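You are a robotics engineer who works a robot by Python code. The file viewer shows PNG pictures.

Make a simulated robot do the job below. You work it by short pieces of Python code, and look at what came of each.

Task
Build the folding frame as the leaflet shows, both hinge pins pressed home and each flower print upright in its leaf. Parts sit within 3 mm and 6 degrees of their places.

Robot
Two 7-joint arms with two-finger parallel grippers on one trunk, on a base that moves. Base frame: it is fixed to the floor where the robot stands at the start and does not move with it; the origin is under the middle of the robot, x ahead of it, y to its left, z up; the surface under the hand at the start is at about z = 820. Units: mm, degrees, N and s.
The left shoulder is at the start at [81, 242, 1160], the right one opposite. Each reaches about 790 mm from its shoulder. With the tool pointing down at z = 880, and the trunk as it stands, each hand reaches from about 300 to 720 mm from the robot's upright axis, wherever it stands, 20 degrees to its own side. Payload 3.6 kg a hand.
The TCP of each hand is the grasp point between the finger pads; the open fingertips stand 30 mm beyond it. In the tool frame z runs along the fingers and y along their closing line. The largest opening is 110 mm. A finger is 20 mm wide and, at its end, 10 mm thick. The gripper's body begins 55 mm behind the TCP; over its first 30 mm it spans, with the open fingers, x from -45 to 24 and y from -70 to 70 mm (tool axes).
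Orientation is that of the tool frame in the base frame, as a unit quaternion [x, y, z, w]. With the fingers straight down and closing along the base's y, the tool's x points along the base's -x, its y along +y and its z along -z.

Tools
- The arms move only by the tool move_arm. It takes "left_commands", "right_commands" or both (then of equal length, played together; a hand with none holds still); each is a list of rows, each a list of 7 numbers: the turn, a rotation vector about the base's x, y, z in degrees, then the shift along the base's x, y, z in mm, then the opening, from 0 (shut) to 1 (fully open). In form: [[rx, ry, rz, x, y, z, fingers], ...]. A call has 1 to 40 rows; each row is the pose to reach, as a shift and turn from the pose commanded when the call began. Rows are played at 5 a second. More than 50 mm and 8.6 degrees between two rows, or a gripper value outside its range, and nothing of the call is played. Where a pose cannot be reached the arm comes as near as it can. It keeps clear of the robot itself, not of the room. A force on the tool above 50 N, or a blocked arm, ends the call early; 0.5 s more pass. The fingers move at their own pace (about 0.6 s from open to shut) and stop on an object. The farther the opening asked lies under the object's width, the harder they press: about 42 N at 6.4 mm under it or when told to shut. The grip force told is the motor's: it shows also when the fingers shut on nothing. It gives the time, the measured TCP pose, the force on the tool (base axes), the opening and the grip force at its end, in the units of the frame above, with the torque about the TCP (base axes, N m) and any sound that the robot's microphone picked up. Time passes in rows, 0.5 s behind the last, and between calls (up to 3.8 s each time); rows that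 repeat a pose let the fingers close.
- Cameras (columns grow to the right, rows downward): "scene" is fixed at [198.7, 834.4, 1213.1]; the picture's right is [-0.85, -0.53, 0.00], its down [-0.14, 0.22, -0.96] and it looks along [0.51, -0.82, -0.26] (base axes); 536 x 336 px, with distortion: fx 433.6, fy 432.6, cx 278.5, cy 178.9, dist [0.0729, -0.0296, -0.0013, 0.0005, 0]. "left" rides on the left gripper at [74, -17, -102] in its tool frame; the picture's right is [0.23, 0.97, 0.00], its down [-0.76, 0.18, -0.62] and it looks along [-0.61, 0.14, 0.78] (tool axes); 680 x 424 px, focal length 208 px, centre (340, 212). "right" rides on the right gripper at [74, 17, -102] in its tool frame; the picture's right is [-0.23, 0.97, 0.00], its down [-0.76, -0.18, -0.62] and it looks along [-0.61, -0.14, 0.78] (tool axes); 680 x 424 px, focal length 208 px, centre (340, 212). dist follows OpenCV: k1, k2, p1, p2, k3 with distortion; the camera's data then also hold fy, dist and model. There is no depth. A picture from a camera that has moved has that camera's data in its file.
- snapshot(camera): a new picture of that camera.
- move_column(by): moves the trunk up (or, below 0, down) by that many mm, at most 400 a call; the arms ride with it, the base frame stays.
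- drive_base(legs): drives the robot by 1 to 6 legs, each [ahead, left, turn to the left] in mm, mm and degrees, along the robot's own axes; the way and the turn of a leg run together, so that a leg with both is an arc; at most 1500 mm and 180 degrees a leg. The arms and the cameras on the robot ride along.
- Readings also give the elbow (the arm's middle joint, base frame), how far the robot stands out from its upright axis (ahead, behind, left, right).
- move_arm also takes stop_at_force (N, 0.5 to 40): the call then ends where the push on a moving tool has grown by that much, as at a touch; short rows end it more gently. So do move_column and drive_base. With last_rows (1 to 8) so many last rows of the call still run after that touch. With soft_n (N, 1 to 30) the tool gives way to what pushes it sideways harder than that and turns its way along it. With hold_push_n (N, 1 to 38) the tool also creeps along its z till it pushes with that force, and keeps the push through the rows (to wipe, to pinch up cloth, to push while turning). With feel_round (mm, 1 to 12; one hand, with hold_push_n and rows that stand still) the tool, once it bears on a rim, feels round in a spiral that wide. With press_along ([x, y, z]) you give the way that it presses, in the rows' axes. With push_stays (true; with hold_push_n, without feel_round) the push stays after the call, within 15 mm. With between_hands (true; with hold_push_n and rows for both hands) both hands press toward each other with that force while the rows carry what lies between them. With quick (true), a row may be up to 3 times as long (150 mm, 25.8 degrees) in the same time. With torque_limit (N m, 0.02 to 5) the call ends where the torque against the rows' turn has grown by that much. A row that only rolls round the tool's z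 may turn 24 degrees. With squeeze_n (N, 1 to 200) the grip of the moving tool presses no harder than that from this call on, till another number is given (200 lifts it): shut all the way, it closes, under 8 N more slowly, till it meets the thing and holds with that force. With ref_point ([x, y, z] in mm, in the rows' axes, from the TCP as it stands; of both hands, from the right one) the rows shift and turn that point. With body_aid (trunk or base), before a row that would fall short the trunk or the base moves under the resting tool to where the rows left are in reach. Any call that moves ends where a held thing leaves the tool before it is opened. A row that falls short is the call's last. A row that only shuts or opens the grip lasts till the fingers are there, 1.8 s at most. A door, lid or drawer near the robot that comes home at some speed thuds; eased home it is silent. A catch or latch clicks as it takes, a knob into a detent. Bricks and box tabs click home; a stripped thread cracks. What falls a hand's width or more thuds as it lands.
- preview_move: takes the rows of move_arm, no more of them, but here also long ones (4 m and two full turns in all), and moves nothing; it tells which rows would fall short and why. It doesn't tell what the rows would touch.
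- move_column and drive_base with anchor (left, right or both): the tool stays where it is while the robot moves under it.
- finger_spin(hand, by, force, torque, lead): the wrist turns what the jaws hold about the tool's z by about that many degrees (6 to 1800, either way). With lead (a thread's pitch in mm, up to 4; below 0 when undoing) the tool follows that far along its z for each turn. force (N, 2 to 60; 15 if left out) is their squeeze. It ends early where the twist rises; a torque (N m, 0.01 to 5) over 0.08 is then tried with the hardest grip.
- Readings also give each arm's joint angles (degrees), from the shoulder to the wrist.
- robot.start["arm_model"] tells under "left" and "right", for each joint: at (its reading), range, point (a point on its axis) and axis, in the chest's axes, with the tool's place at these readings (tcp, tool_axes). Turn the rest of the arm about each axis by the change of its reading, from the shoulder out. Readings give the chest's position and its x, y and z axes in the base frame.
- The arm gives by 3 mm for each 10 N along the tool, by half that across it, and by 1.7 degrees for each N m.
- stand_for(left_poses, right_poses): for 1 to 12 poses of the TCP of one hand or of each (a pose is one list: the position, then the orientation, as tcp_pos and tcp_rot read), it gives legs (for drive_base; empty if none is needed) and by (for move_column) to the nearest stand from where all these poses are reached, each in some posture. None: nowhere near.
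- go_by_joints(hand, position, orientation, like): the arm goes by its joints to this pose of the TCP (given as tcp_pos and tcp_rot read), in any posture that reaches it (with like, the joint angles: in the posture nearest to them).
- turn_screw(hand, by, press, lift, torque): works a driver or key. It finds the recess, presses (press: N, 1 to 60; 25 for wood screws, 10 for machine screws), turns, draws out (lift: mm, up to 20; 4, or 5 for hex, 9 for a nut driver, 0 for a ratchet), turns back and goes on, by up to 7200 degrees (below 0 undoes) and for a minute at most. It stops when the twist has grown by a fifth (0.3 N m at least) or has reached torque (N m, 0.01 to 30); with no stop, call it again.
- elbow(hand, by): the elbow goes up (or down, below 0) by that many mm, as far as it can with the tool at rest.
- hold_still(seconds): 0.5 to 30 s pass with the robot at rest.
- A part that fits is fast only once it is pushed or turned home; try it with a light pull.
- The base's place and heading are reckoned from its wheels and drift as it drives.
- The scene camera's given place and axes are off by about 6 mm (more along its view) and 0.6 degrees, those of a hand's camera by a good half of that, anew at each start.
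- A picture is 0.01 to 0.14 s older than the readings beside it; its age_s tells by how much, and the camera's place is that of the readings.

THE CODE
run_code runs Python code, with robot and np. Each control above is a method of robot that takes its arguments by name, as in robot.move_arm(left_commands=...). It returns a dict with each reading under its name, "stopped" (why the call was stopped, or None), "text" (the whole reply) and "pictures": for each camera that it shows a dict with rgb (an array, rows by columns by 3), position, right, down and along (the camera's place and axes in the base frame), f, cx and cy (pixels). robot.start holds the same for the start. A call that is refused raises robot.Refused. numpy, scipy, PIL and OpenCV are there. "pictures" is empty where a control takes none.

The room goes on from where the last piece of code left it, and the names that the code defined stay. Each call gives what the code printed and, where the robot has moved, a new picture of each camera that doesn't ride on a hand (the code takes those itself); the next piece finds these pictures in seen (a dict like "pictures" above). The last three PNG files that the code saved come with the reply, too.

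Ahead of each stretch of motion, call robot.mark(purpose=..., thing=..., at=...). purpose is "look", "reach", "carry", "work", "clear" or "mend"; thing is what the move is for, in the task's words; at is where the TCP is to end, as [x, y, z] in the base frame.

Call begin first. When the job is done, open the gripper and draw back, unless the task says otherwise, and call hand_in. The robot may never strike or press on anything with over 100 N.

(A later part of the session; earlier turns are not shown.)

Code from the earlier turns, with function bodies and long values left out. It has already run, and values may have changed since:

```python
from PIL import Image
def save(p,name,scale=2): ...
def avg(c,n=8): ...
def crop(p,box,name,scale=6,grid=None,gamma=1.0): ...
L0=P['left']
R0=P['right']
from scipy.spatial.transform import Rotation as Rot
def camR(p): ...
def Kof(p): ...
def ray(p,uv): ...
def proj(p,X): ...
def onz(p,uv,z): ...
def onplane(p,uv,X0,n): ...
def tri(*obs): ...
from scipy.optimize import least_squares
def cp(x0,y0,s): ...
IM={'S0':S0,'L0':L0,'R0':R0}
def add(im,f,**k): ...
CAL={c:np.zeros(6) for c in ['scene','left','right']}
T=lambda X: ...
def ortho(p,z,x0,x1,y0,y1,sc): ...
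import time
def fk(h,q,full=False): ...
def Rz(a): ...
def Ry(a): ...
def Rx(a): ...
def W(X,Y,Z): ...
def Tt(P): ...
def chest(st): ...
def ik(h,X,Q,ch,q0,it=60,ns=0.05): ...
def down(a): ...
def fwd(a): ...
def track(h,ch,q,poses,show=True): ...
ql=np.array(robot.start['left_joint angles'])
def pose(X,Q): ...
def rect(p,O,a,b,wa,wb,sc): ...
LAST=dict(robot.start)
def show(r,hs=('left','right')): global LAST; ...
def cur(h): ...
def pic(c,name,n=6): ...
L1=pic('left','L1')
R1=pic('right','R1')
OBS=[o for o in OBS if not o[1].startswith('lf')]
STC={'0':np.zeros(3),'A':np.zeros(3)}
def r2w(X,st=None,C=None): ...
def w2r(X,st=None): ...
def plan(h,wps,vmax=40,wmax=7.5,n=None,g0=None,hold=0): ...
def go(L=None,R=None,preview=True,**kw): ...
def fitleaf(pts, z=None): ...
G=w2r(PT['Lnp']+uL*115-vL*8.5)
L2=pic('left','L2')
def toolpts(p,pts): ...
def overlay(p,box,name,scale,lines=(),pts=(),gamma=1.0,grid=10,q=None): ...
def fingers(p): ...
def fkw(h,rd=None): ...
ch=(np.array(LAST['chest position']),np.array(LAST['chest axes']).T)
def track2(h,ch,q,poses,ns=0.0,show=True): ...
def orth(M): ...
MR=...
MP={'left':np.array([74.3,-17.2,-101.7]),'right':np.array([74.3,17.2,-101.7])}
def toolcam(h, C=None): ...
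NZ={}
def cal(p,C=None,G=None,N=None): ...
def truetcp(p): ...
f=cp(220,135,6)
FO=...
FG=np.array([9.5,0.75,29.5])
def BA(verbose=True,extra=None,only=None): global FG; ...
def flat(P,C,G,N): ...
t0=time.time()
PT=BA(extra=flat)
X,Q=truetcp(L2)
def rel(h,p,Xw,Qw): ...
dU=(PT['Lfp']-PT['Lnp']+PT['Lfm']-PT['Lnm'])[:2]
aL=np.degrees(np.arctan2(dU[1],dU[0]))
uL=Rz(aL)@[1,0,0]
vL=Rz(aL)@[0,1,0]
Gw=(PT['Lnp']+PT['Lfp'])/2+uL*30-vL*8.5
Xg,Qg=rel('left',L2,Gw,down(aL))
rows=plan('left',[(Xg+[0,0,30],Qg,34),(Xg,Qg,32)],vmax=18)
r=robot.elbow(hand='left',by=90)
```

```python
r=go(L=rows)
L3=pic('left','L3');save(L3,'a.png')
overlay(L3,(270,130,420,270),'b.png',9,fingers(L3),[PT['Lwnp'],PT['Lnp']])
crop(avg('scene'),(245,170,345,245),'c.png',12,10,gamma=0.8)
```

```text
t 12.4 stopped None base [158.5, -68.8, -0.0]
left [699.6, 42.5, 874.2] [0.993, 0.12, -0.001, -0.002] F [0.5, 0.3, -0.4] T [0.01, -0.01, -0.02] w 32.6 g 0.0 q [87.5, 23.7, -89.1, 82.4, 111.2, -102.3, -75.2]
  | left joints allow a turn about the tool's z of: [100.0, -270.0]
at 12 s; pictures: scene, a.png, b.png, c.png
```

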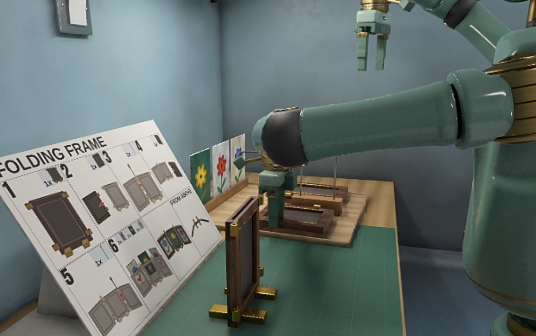

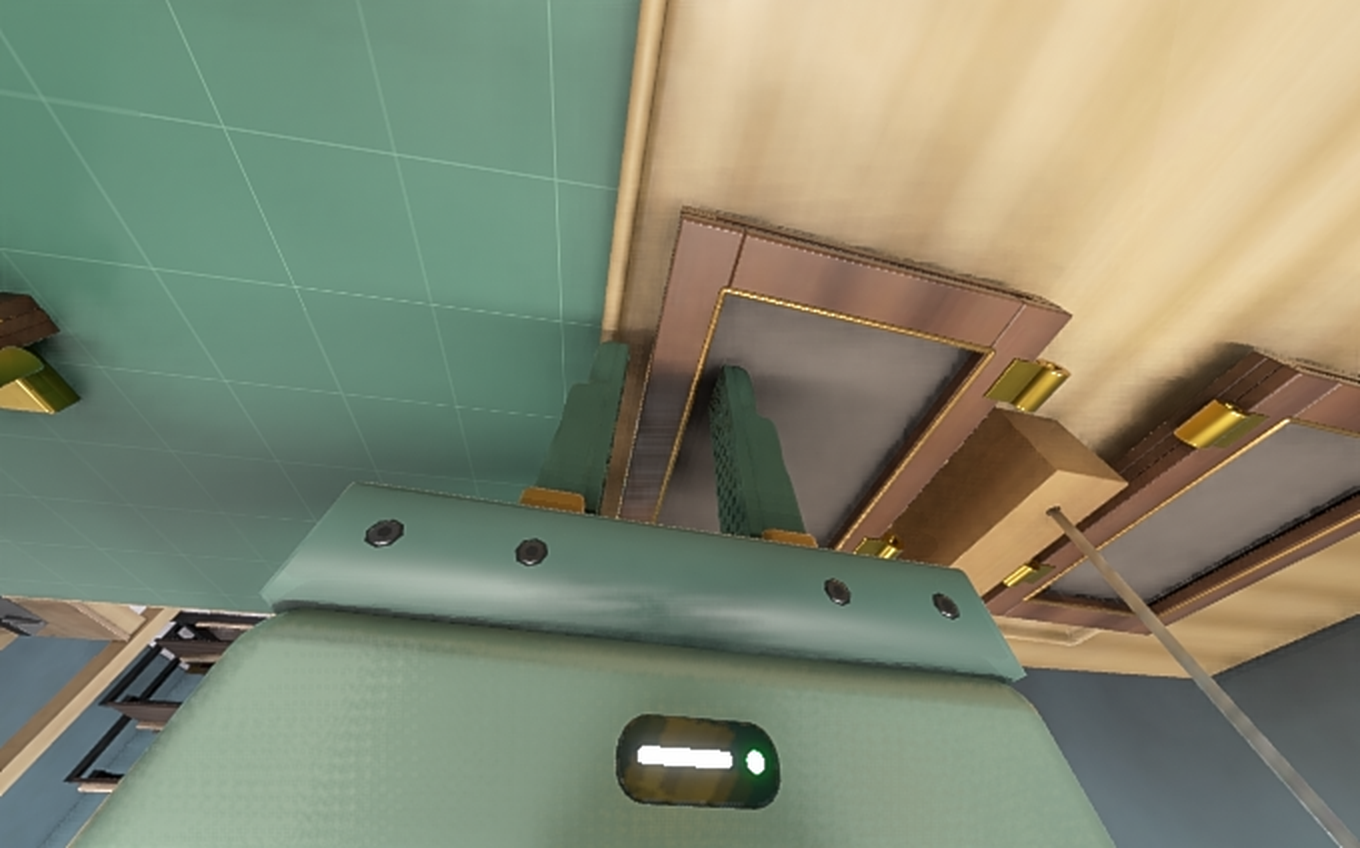

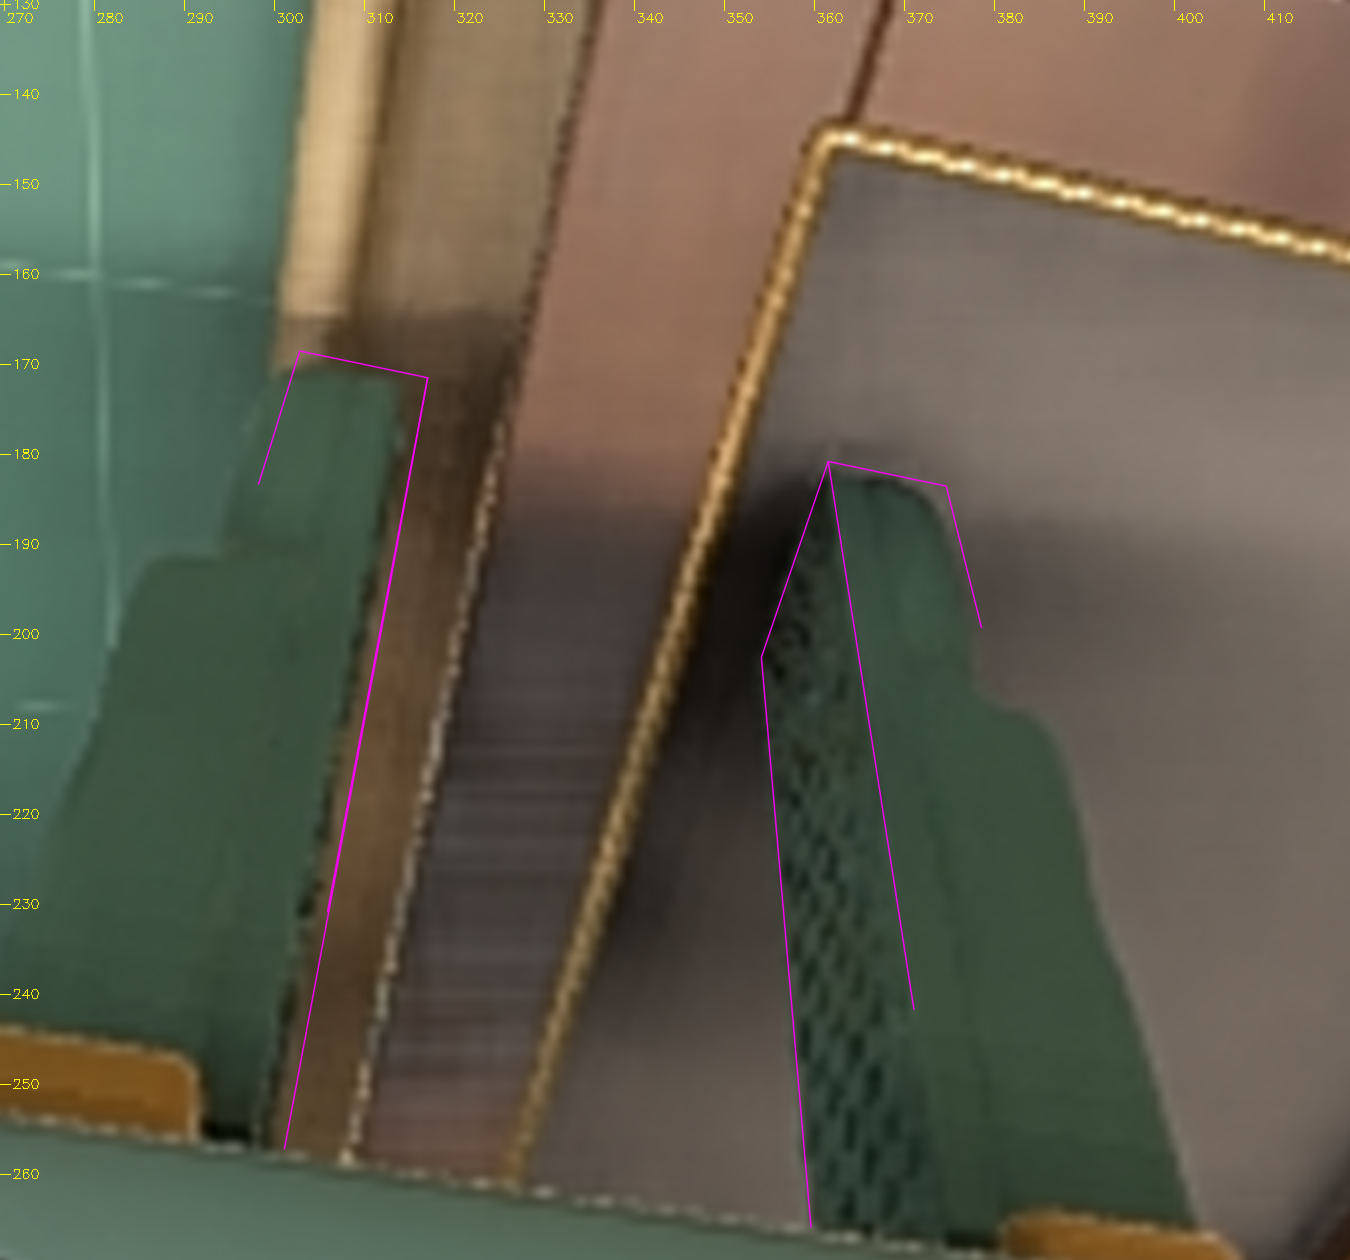

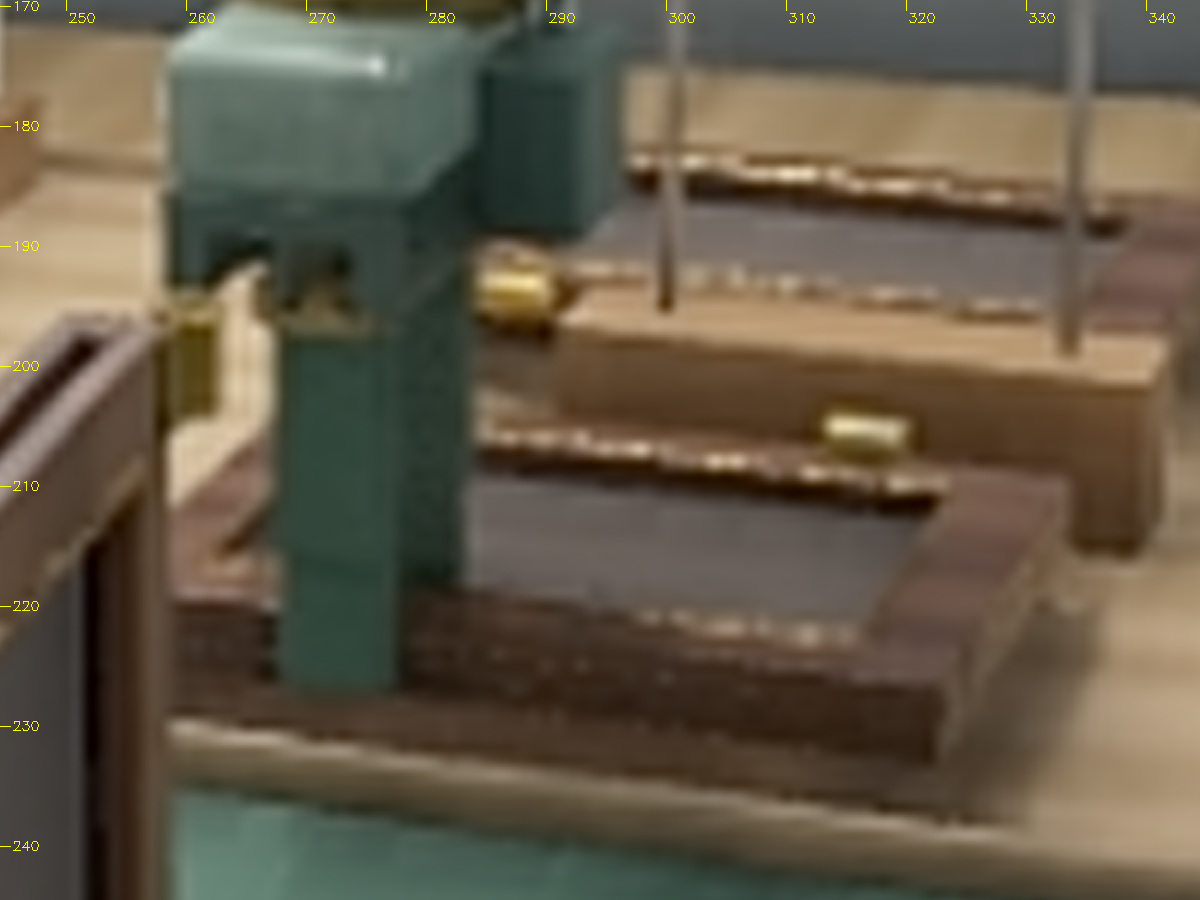

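```python
robot.mark(purpose='reach',thing='left leaf',at=list(cur('left')[0]))
r=go(L=[[0,0,0,0,0,0,0.0]]*3,preview=False)
L4=pic('left','L4')
crop(L4,(300,90,560,290),'a.png',6,10)
```

```text
t 13.4 stopped None base [158.5, -68.8, -0.0]
left [699.7, 43.8, 874.4] [0.993, 0.12, -0.002, -0.002] F [-1.0, 0.6, -0.4] T [0.06, 0.06, 0.02] w 17.5 g 42.1 q [87.5, 23.8, -89.1, 82.4, 111.4, -102.4, -75.2]
  | left joints allow a turn about the tool's z of: [100.0, -270.0]
at 13 s; pictures: scene, a.png
```

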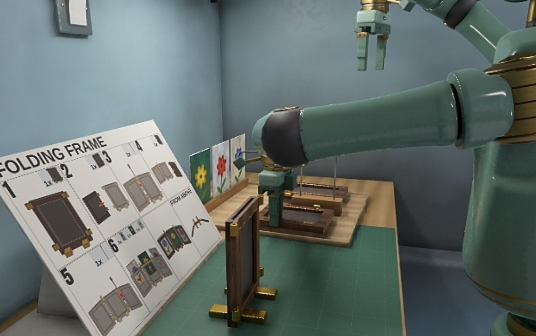

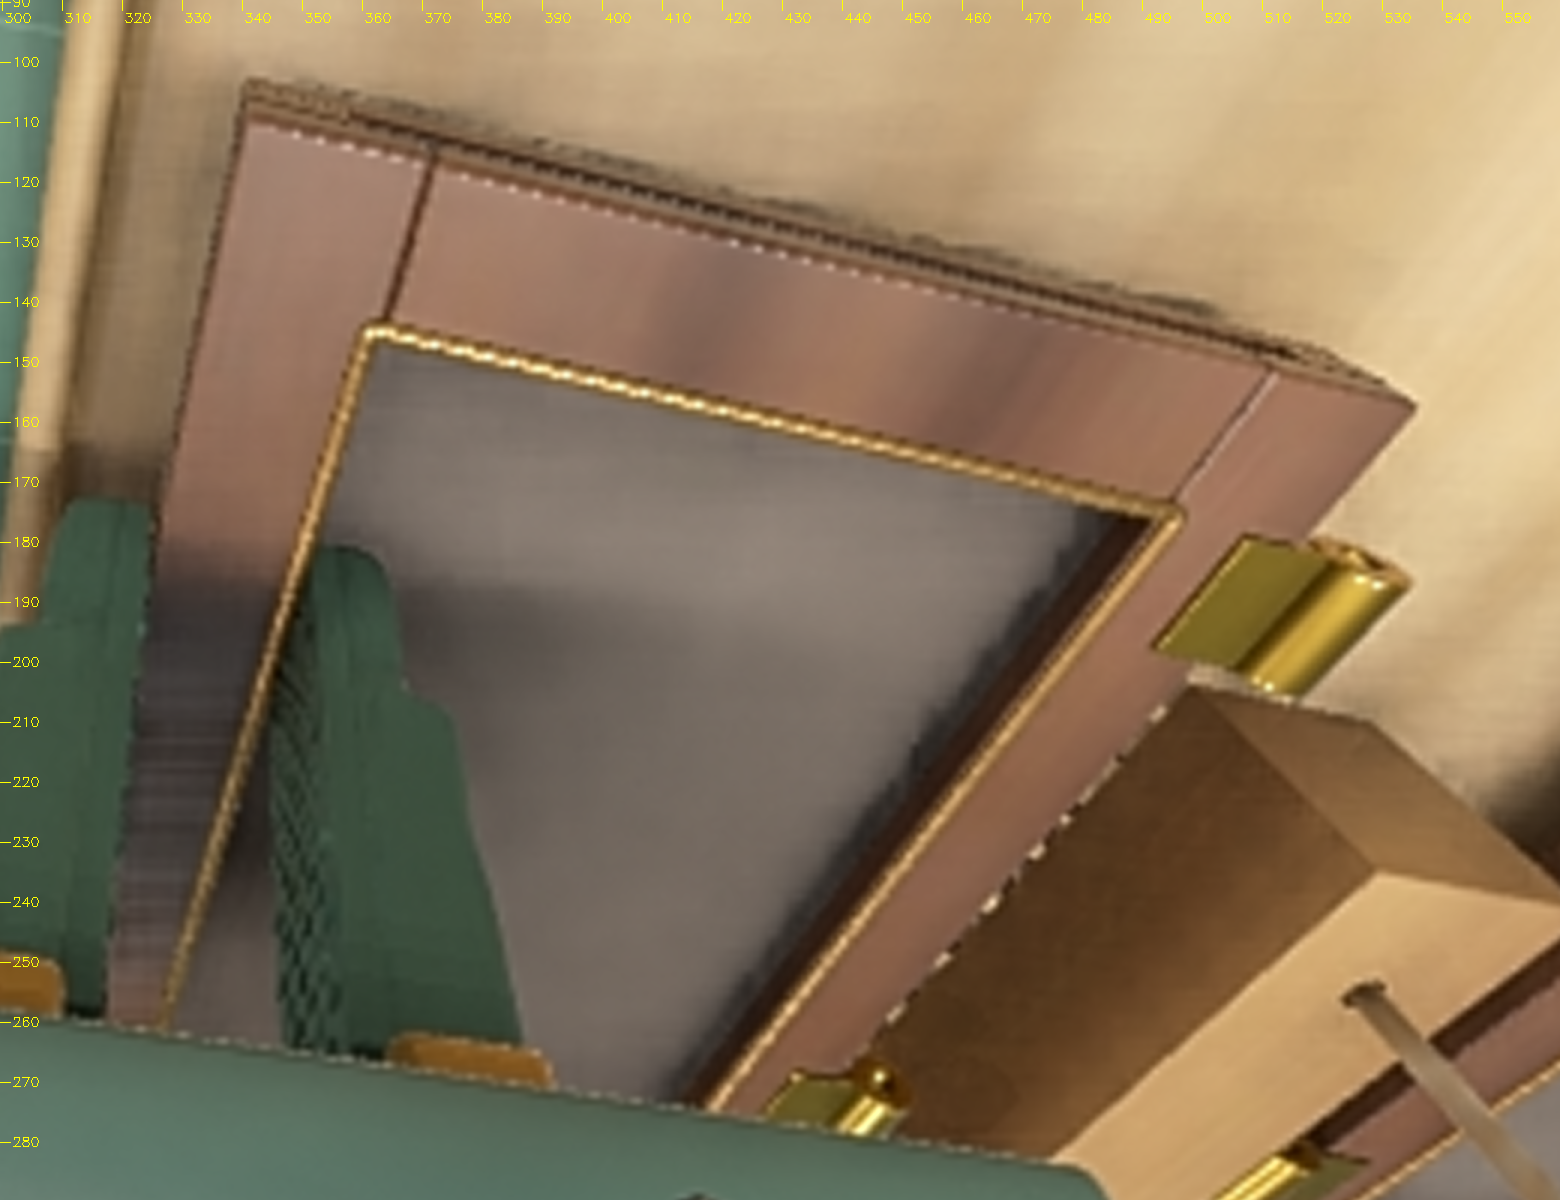

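```python
def chnow(): return (np.array(LAST['chest position']),orth(np.array(LAST['chest axes']).T))
def jq(h): return np.array(LAST[h+'_joint angles'],float)
B0=np.array([158.5,-68.8,0])
X0,Q0=cur('left')
print(Tt(B0))
E=chest((131,-116,45,0))
carryL=[(X0+[0,0,70],Q0),(B0+[570,120,1060],Rz(0)@Ry(-35)@down(0)),(B0+[600,130,1140],fwd(-12))]
q=track2('left',chnow(),jq('left'),carryL)
q=track2('left',E,q,[(W(530,330,1000),fwd(49)),(W(545,318,940),fwd(49)),(W(567,282,934),fwd(49))])
k2=w2r(PT['k2'])
q=track2('right',chnow(),jq('right'),[(k2+[0,0,90],down(140)),(k2+[0,0,22],down(140)),(k2+[0,0,80],down(140)),(B0+[560,-190,1200],down(140))])
q=track2('right',E,q,[(W(648,186,1190),down(204)),(W(648,186,1025),down(204))])
```

```text
[ 127.67 -116.43    0.  ]
left [ 676. -185.  944.] q [  96.   25.  -89.   86.  121. -109.  -71.] err 0.0 0.0 worst 0.0 elbow [ 595.   92. 1139.]
left [ 706. -188. 1060.] q [ 102.   33.  -83.  107.   94. -106.  -73.] err 0.0 0.0 worst 0.0 elbow [ 592.  134. 1176.]
left [ 737. -188. 1140.] q [ 89.  45. -82. 122.  18. -76. -74.] err 0.0 0.0 worst 0.0 elbow [ 572.  199. 1120.]
left [ 530.  330. 1000.] q [ 74.  28. -90. 107.  -5. -78. -63.] err 0.0 0.0 worst 0.0 elbow [ 118.  381. 1035.]
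left [545. 318. 940.] q [ 69.  22. -93.  98. -14. -76. -57.] err 0.0 0.0 worst 0.0 elbow [ 134.  359. 1006.]
left [567. 282. 934.] q [ 67.  16. -93.  94. -14. -79. -58.] err 0.0 0.0 worst 0.0 elbow [161. 335. 994.]
right [ 646. -350. 1082.] q [ 118.   11. -100.   67. -107.  112. -122.] err 0.0 0.0 worst 0.0 elbow [ 397. -495. 1254.]
right [ 646. -350. 1014.] q [ 111.   12. -100.   71. -110.  105. -116.] err 0.0 0.0 worst 0.0 elbow [ 403. -505. 1215.]
right [ 646. -350. 1072.] q [ 117.   11. -100.   67. -108.  111. -121.] err 0.0 0.0 worst 0.0 elbow [ 398. -497. 1249.]
right [ 596. -478. 1200.] q [ 134.   25. -107.   66. -106.  126. -145.] err 0.0 0.0 worst 0.0 elbow [ 325. -551. 1320.]
right [ 648.  186. 1190.] q [ 131.   18. -106.   58. -105.  125. -145.] err 0.0 0.0 worst 0.0 elbow [ 594.  -90. 1313.]
right [ 648.  186. 1025.] q [ 114.   25. -102.   76. -110.  105. -125.] err 0.0 0.0 worst 0.0 elbow [ 638. -103. 1224.]
at 13 s; pictures: none, as the robot has not moved
```

```python
robot.mark(purpose='carry',thing='left leaf',at=list(W(567,282,934)))
r=go(L=plan('left',[(X0+[0,0,70],Q0,None)],vmax=18))
L5=pic('left','L5')
a=crop(L4,(300,90,560,290),None,5,10);b=crop(L5,(300,90,560,290),None,5,10)
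Image.fromarray(b).save('a.png');Image.fromarray((a//2+b//2)).save('b.png')
```

```text
t 15.1 stopped None base [158.5, -68.8, -0.0]
left [700.5, 42.1, 946.1] [0.993, 0.12, 0.001, 0.001] F [0.9, -0.6, -2.0] T [0.09, -0.01, -0.01] w 17.5 g 42.0 q [95.6, 24.9, -88.2, 85.5, 121.1, -109.0, -70.6]
  | left joints allow a turn about the tool's z of: [130.0, -270.0]
at 15 s; pictures: scene, a.png, b.png
```

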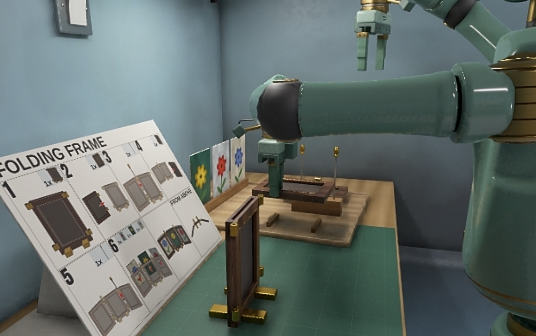

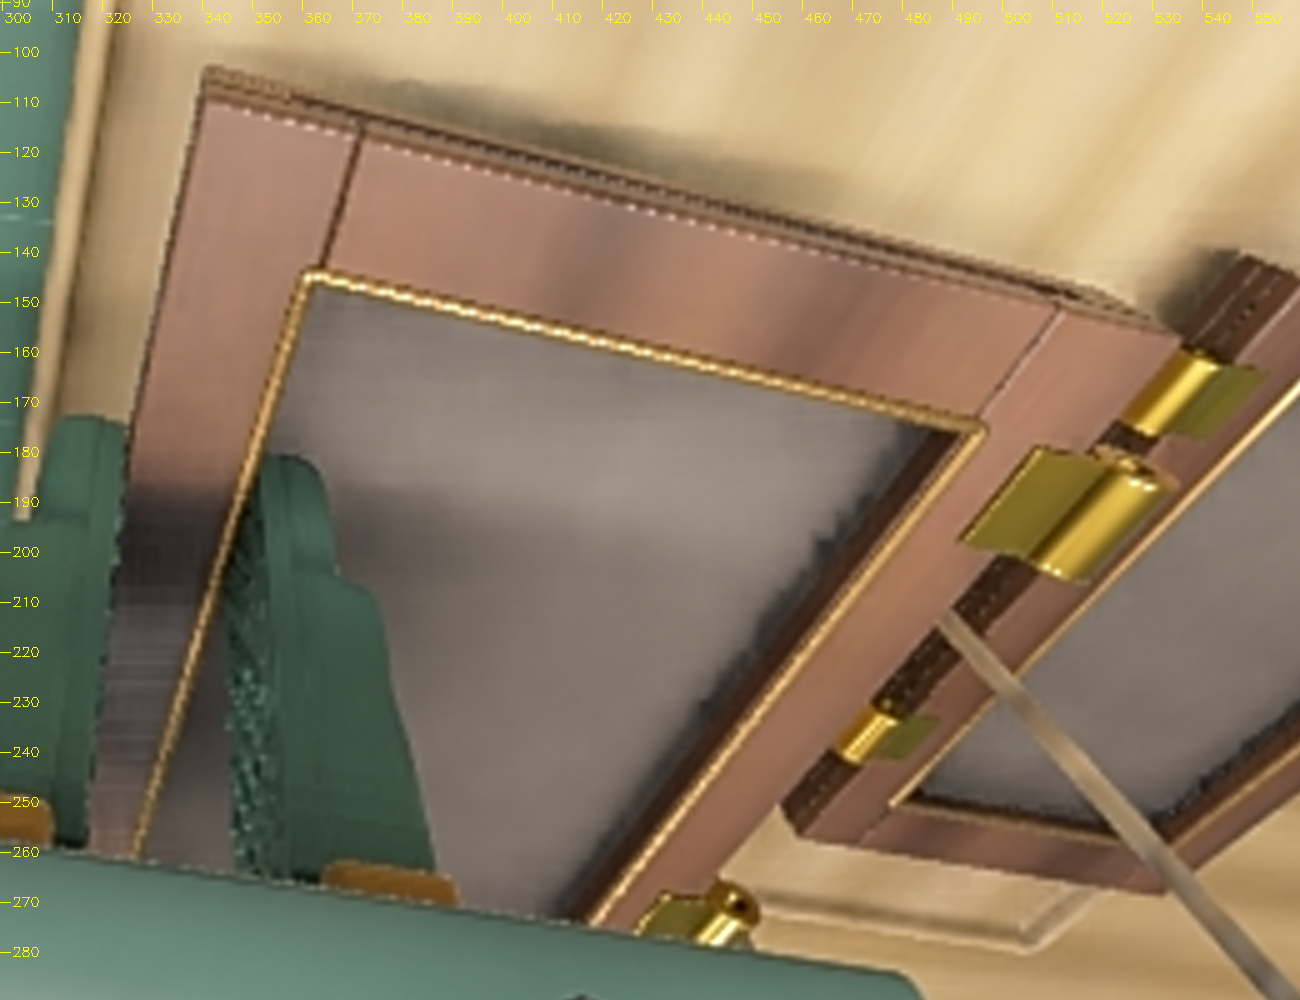

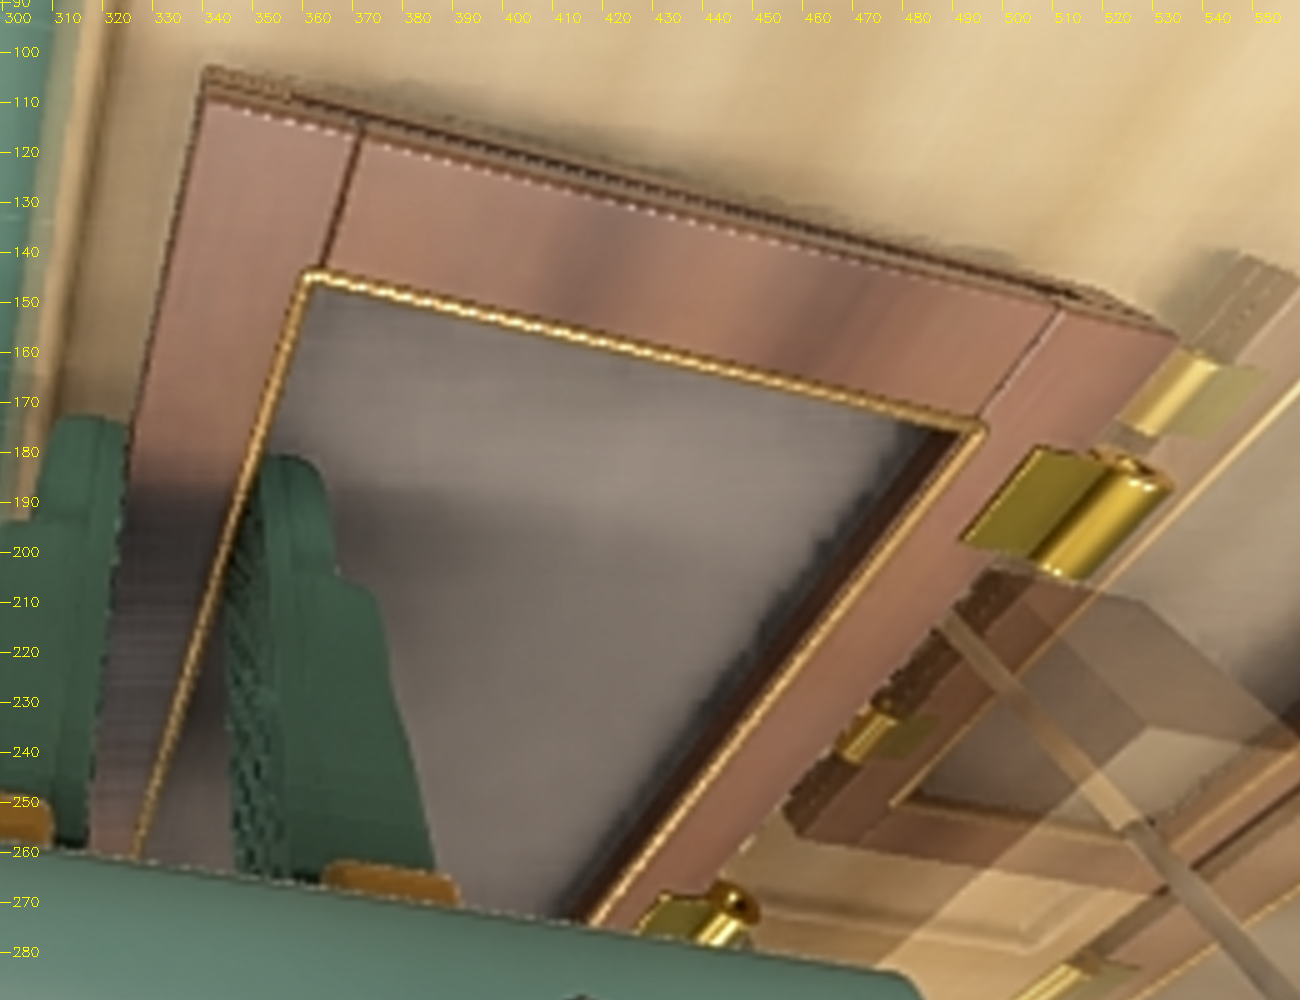

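```python
X0,Q0=cur('left')
Lr=plan('left',[(np.array([715,90,1060.]),Rz(5)@Ry(-35)@down(0),None),(B0+[565,230,1140],fwd(-12),None)],vmax=30,wmax=6.5)
k2=w2r(PT['k2'])
Rr=plan('right',[(k2+[-40,-40,170],down(155),70),(k2+[0,0,85],down(140),36)],n=len(Lr))
print(len(Lr))
q=track2('left',chnow(),jq('left'),[(np.array([715,90,1060.]),Rz(5)@Ry(-35)@down(0)),(B0+[565,230,1140],fwd(-12))])
q=track2('left',E,q,[(W(530,330,1000),fwd(49)),(W(545,318,940),fwd(49)),(W(567,282,934),fwd(49))])
robot.mark(purpose='carry',thing='left leaf; the right hand reaches for a hinge pin',at=list(W(567,282,934)))
r=go(L=Lr,R=Rr)
R2=pic('right','R2');L6=pic('left','L6');save(R2,'a.png');save(L6,'b.png')
```

```text
19
left [ 706. -146. 1060.] q [ 104.   39.  -84.  112.   96. -108.  -68.] err 0.0 0.0 worst 0.0 elbow [ 585.  167. 1180.]
left [ 737.  -82. 1140.] q [ 84.  66. -77. 131.  14. -61. -78.] err 0.0 0.0 worst 0.0 elbow [ 511.  298. 1126.]
left [ 530.  330. 1000.] q [ 70.  27. -85. 107.  -7. -76. -68.] err 0.0 0.0 worst 0.0 elbow [ 113.  375. 1018.]
left [545. 318. 940.] q [ 65.  22. -88.  98. -17. -73. -62.] err 0.0 0.0 worst 0.0 elbow [127. 352. 991.]
left [567. 282. 934.] q [ 64.  16. -88.  94. -16. -76. -62.] err 0.0 0.0 worst 0.0 elbow [154. 328. 979.]
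t 19.9 stopped None base [158.5, -68.8, -0.0]
left [724.4, 162.1, 1139.0] [0.703, -0.073, 0.703, 0.073] F [-0.5, 0.4, -1.4] T [0.05, 0.02, -0.01] w 17.5 g 42.0 q [82.9, 65.9, -75.4, 131.3, 13.8, -61.6, -78.1]
right [725.3, -121.3, 1077.5] [0.34, 0.94, -0.001, -0.002] F [0.7, -0.6, -0.1] T [0.0, -0.03, -0.01] w 36.1 g 0.1 q [118.1, 10.6, -100.5, 66.6, -106.7, 111.1, -121.9]
  | left joints allow a turn about the tool's z of: [130.0, -350.0]
  | right joints allow a turn about the tool's z of: [310.0, -50.0]
at 20 s; pictures: scene, a.png, b.png
```

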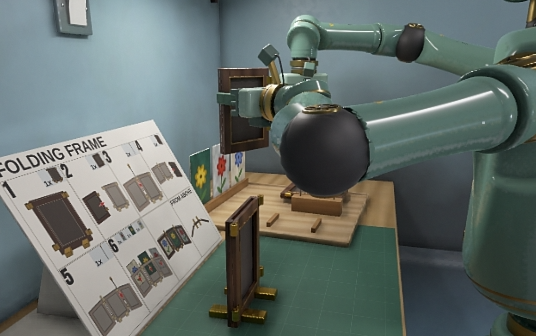

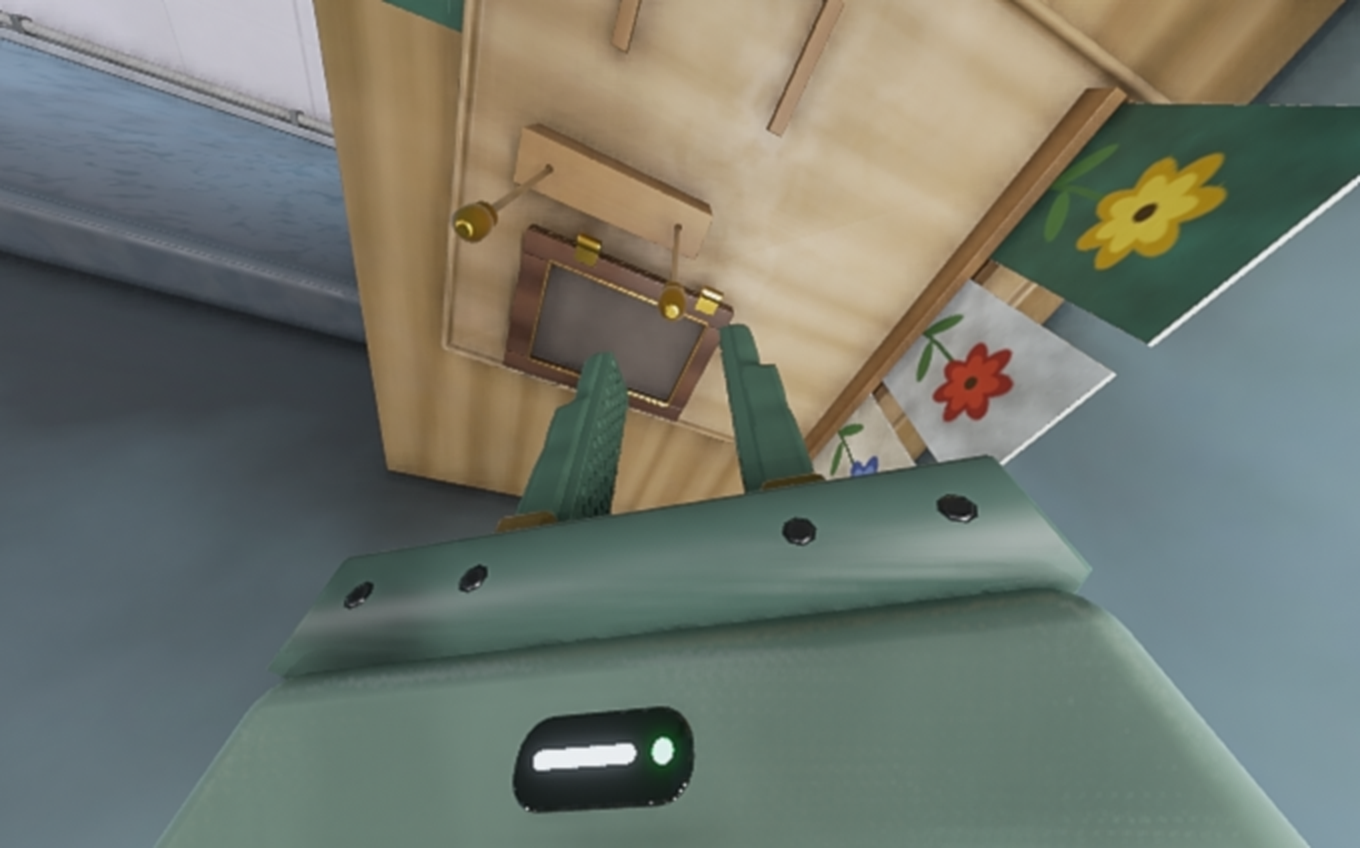

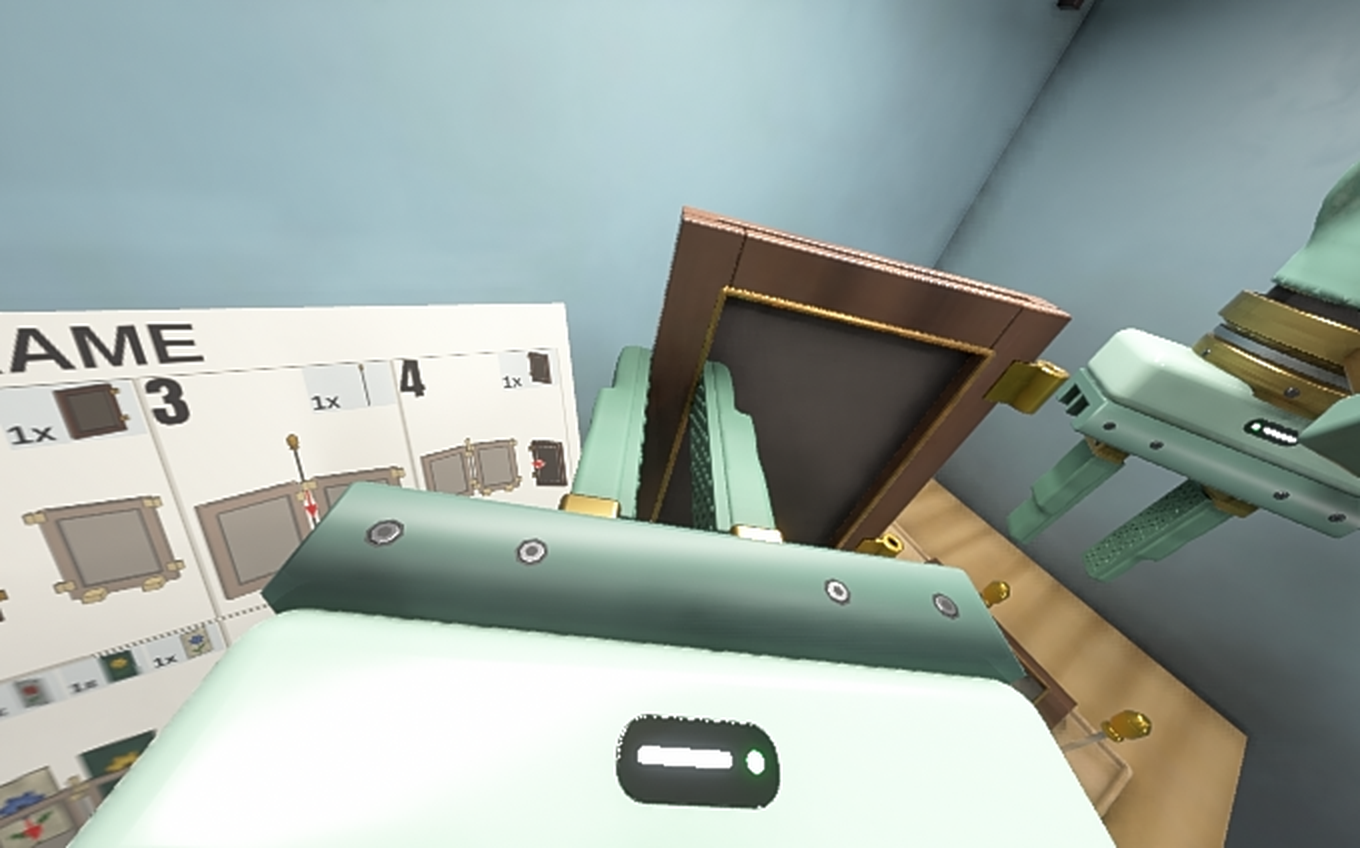

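```python
crop(R2,(215,50,395,230),'a.png',8,10)
crop(L6,(470,200,630,385),'b.png',8,10)
crop(R2,(395,30,680,245),'c.png',5,10)
```

```text
at 20 s; pictures: a.png, b.png, c.png
```

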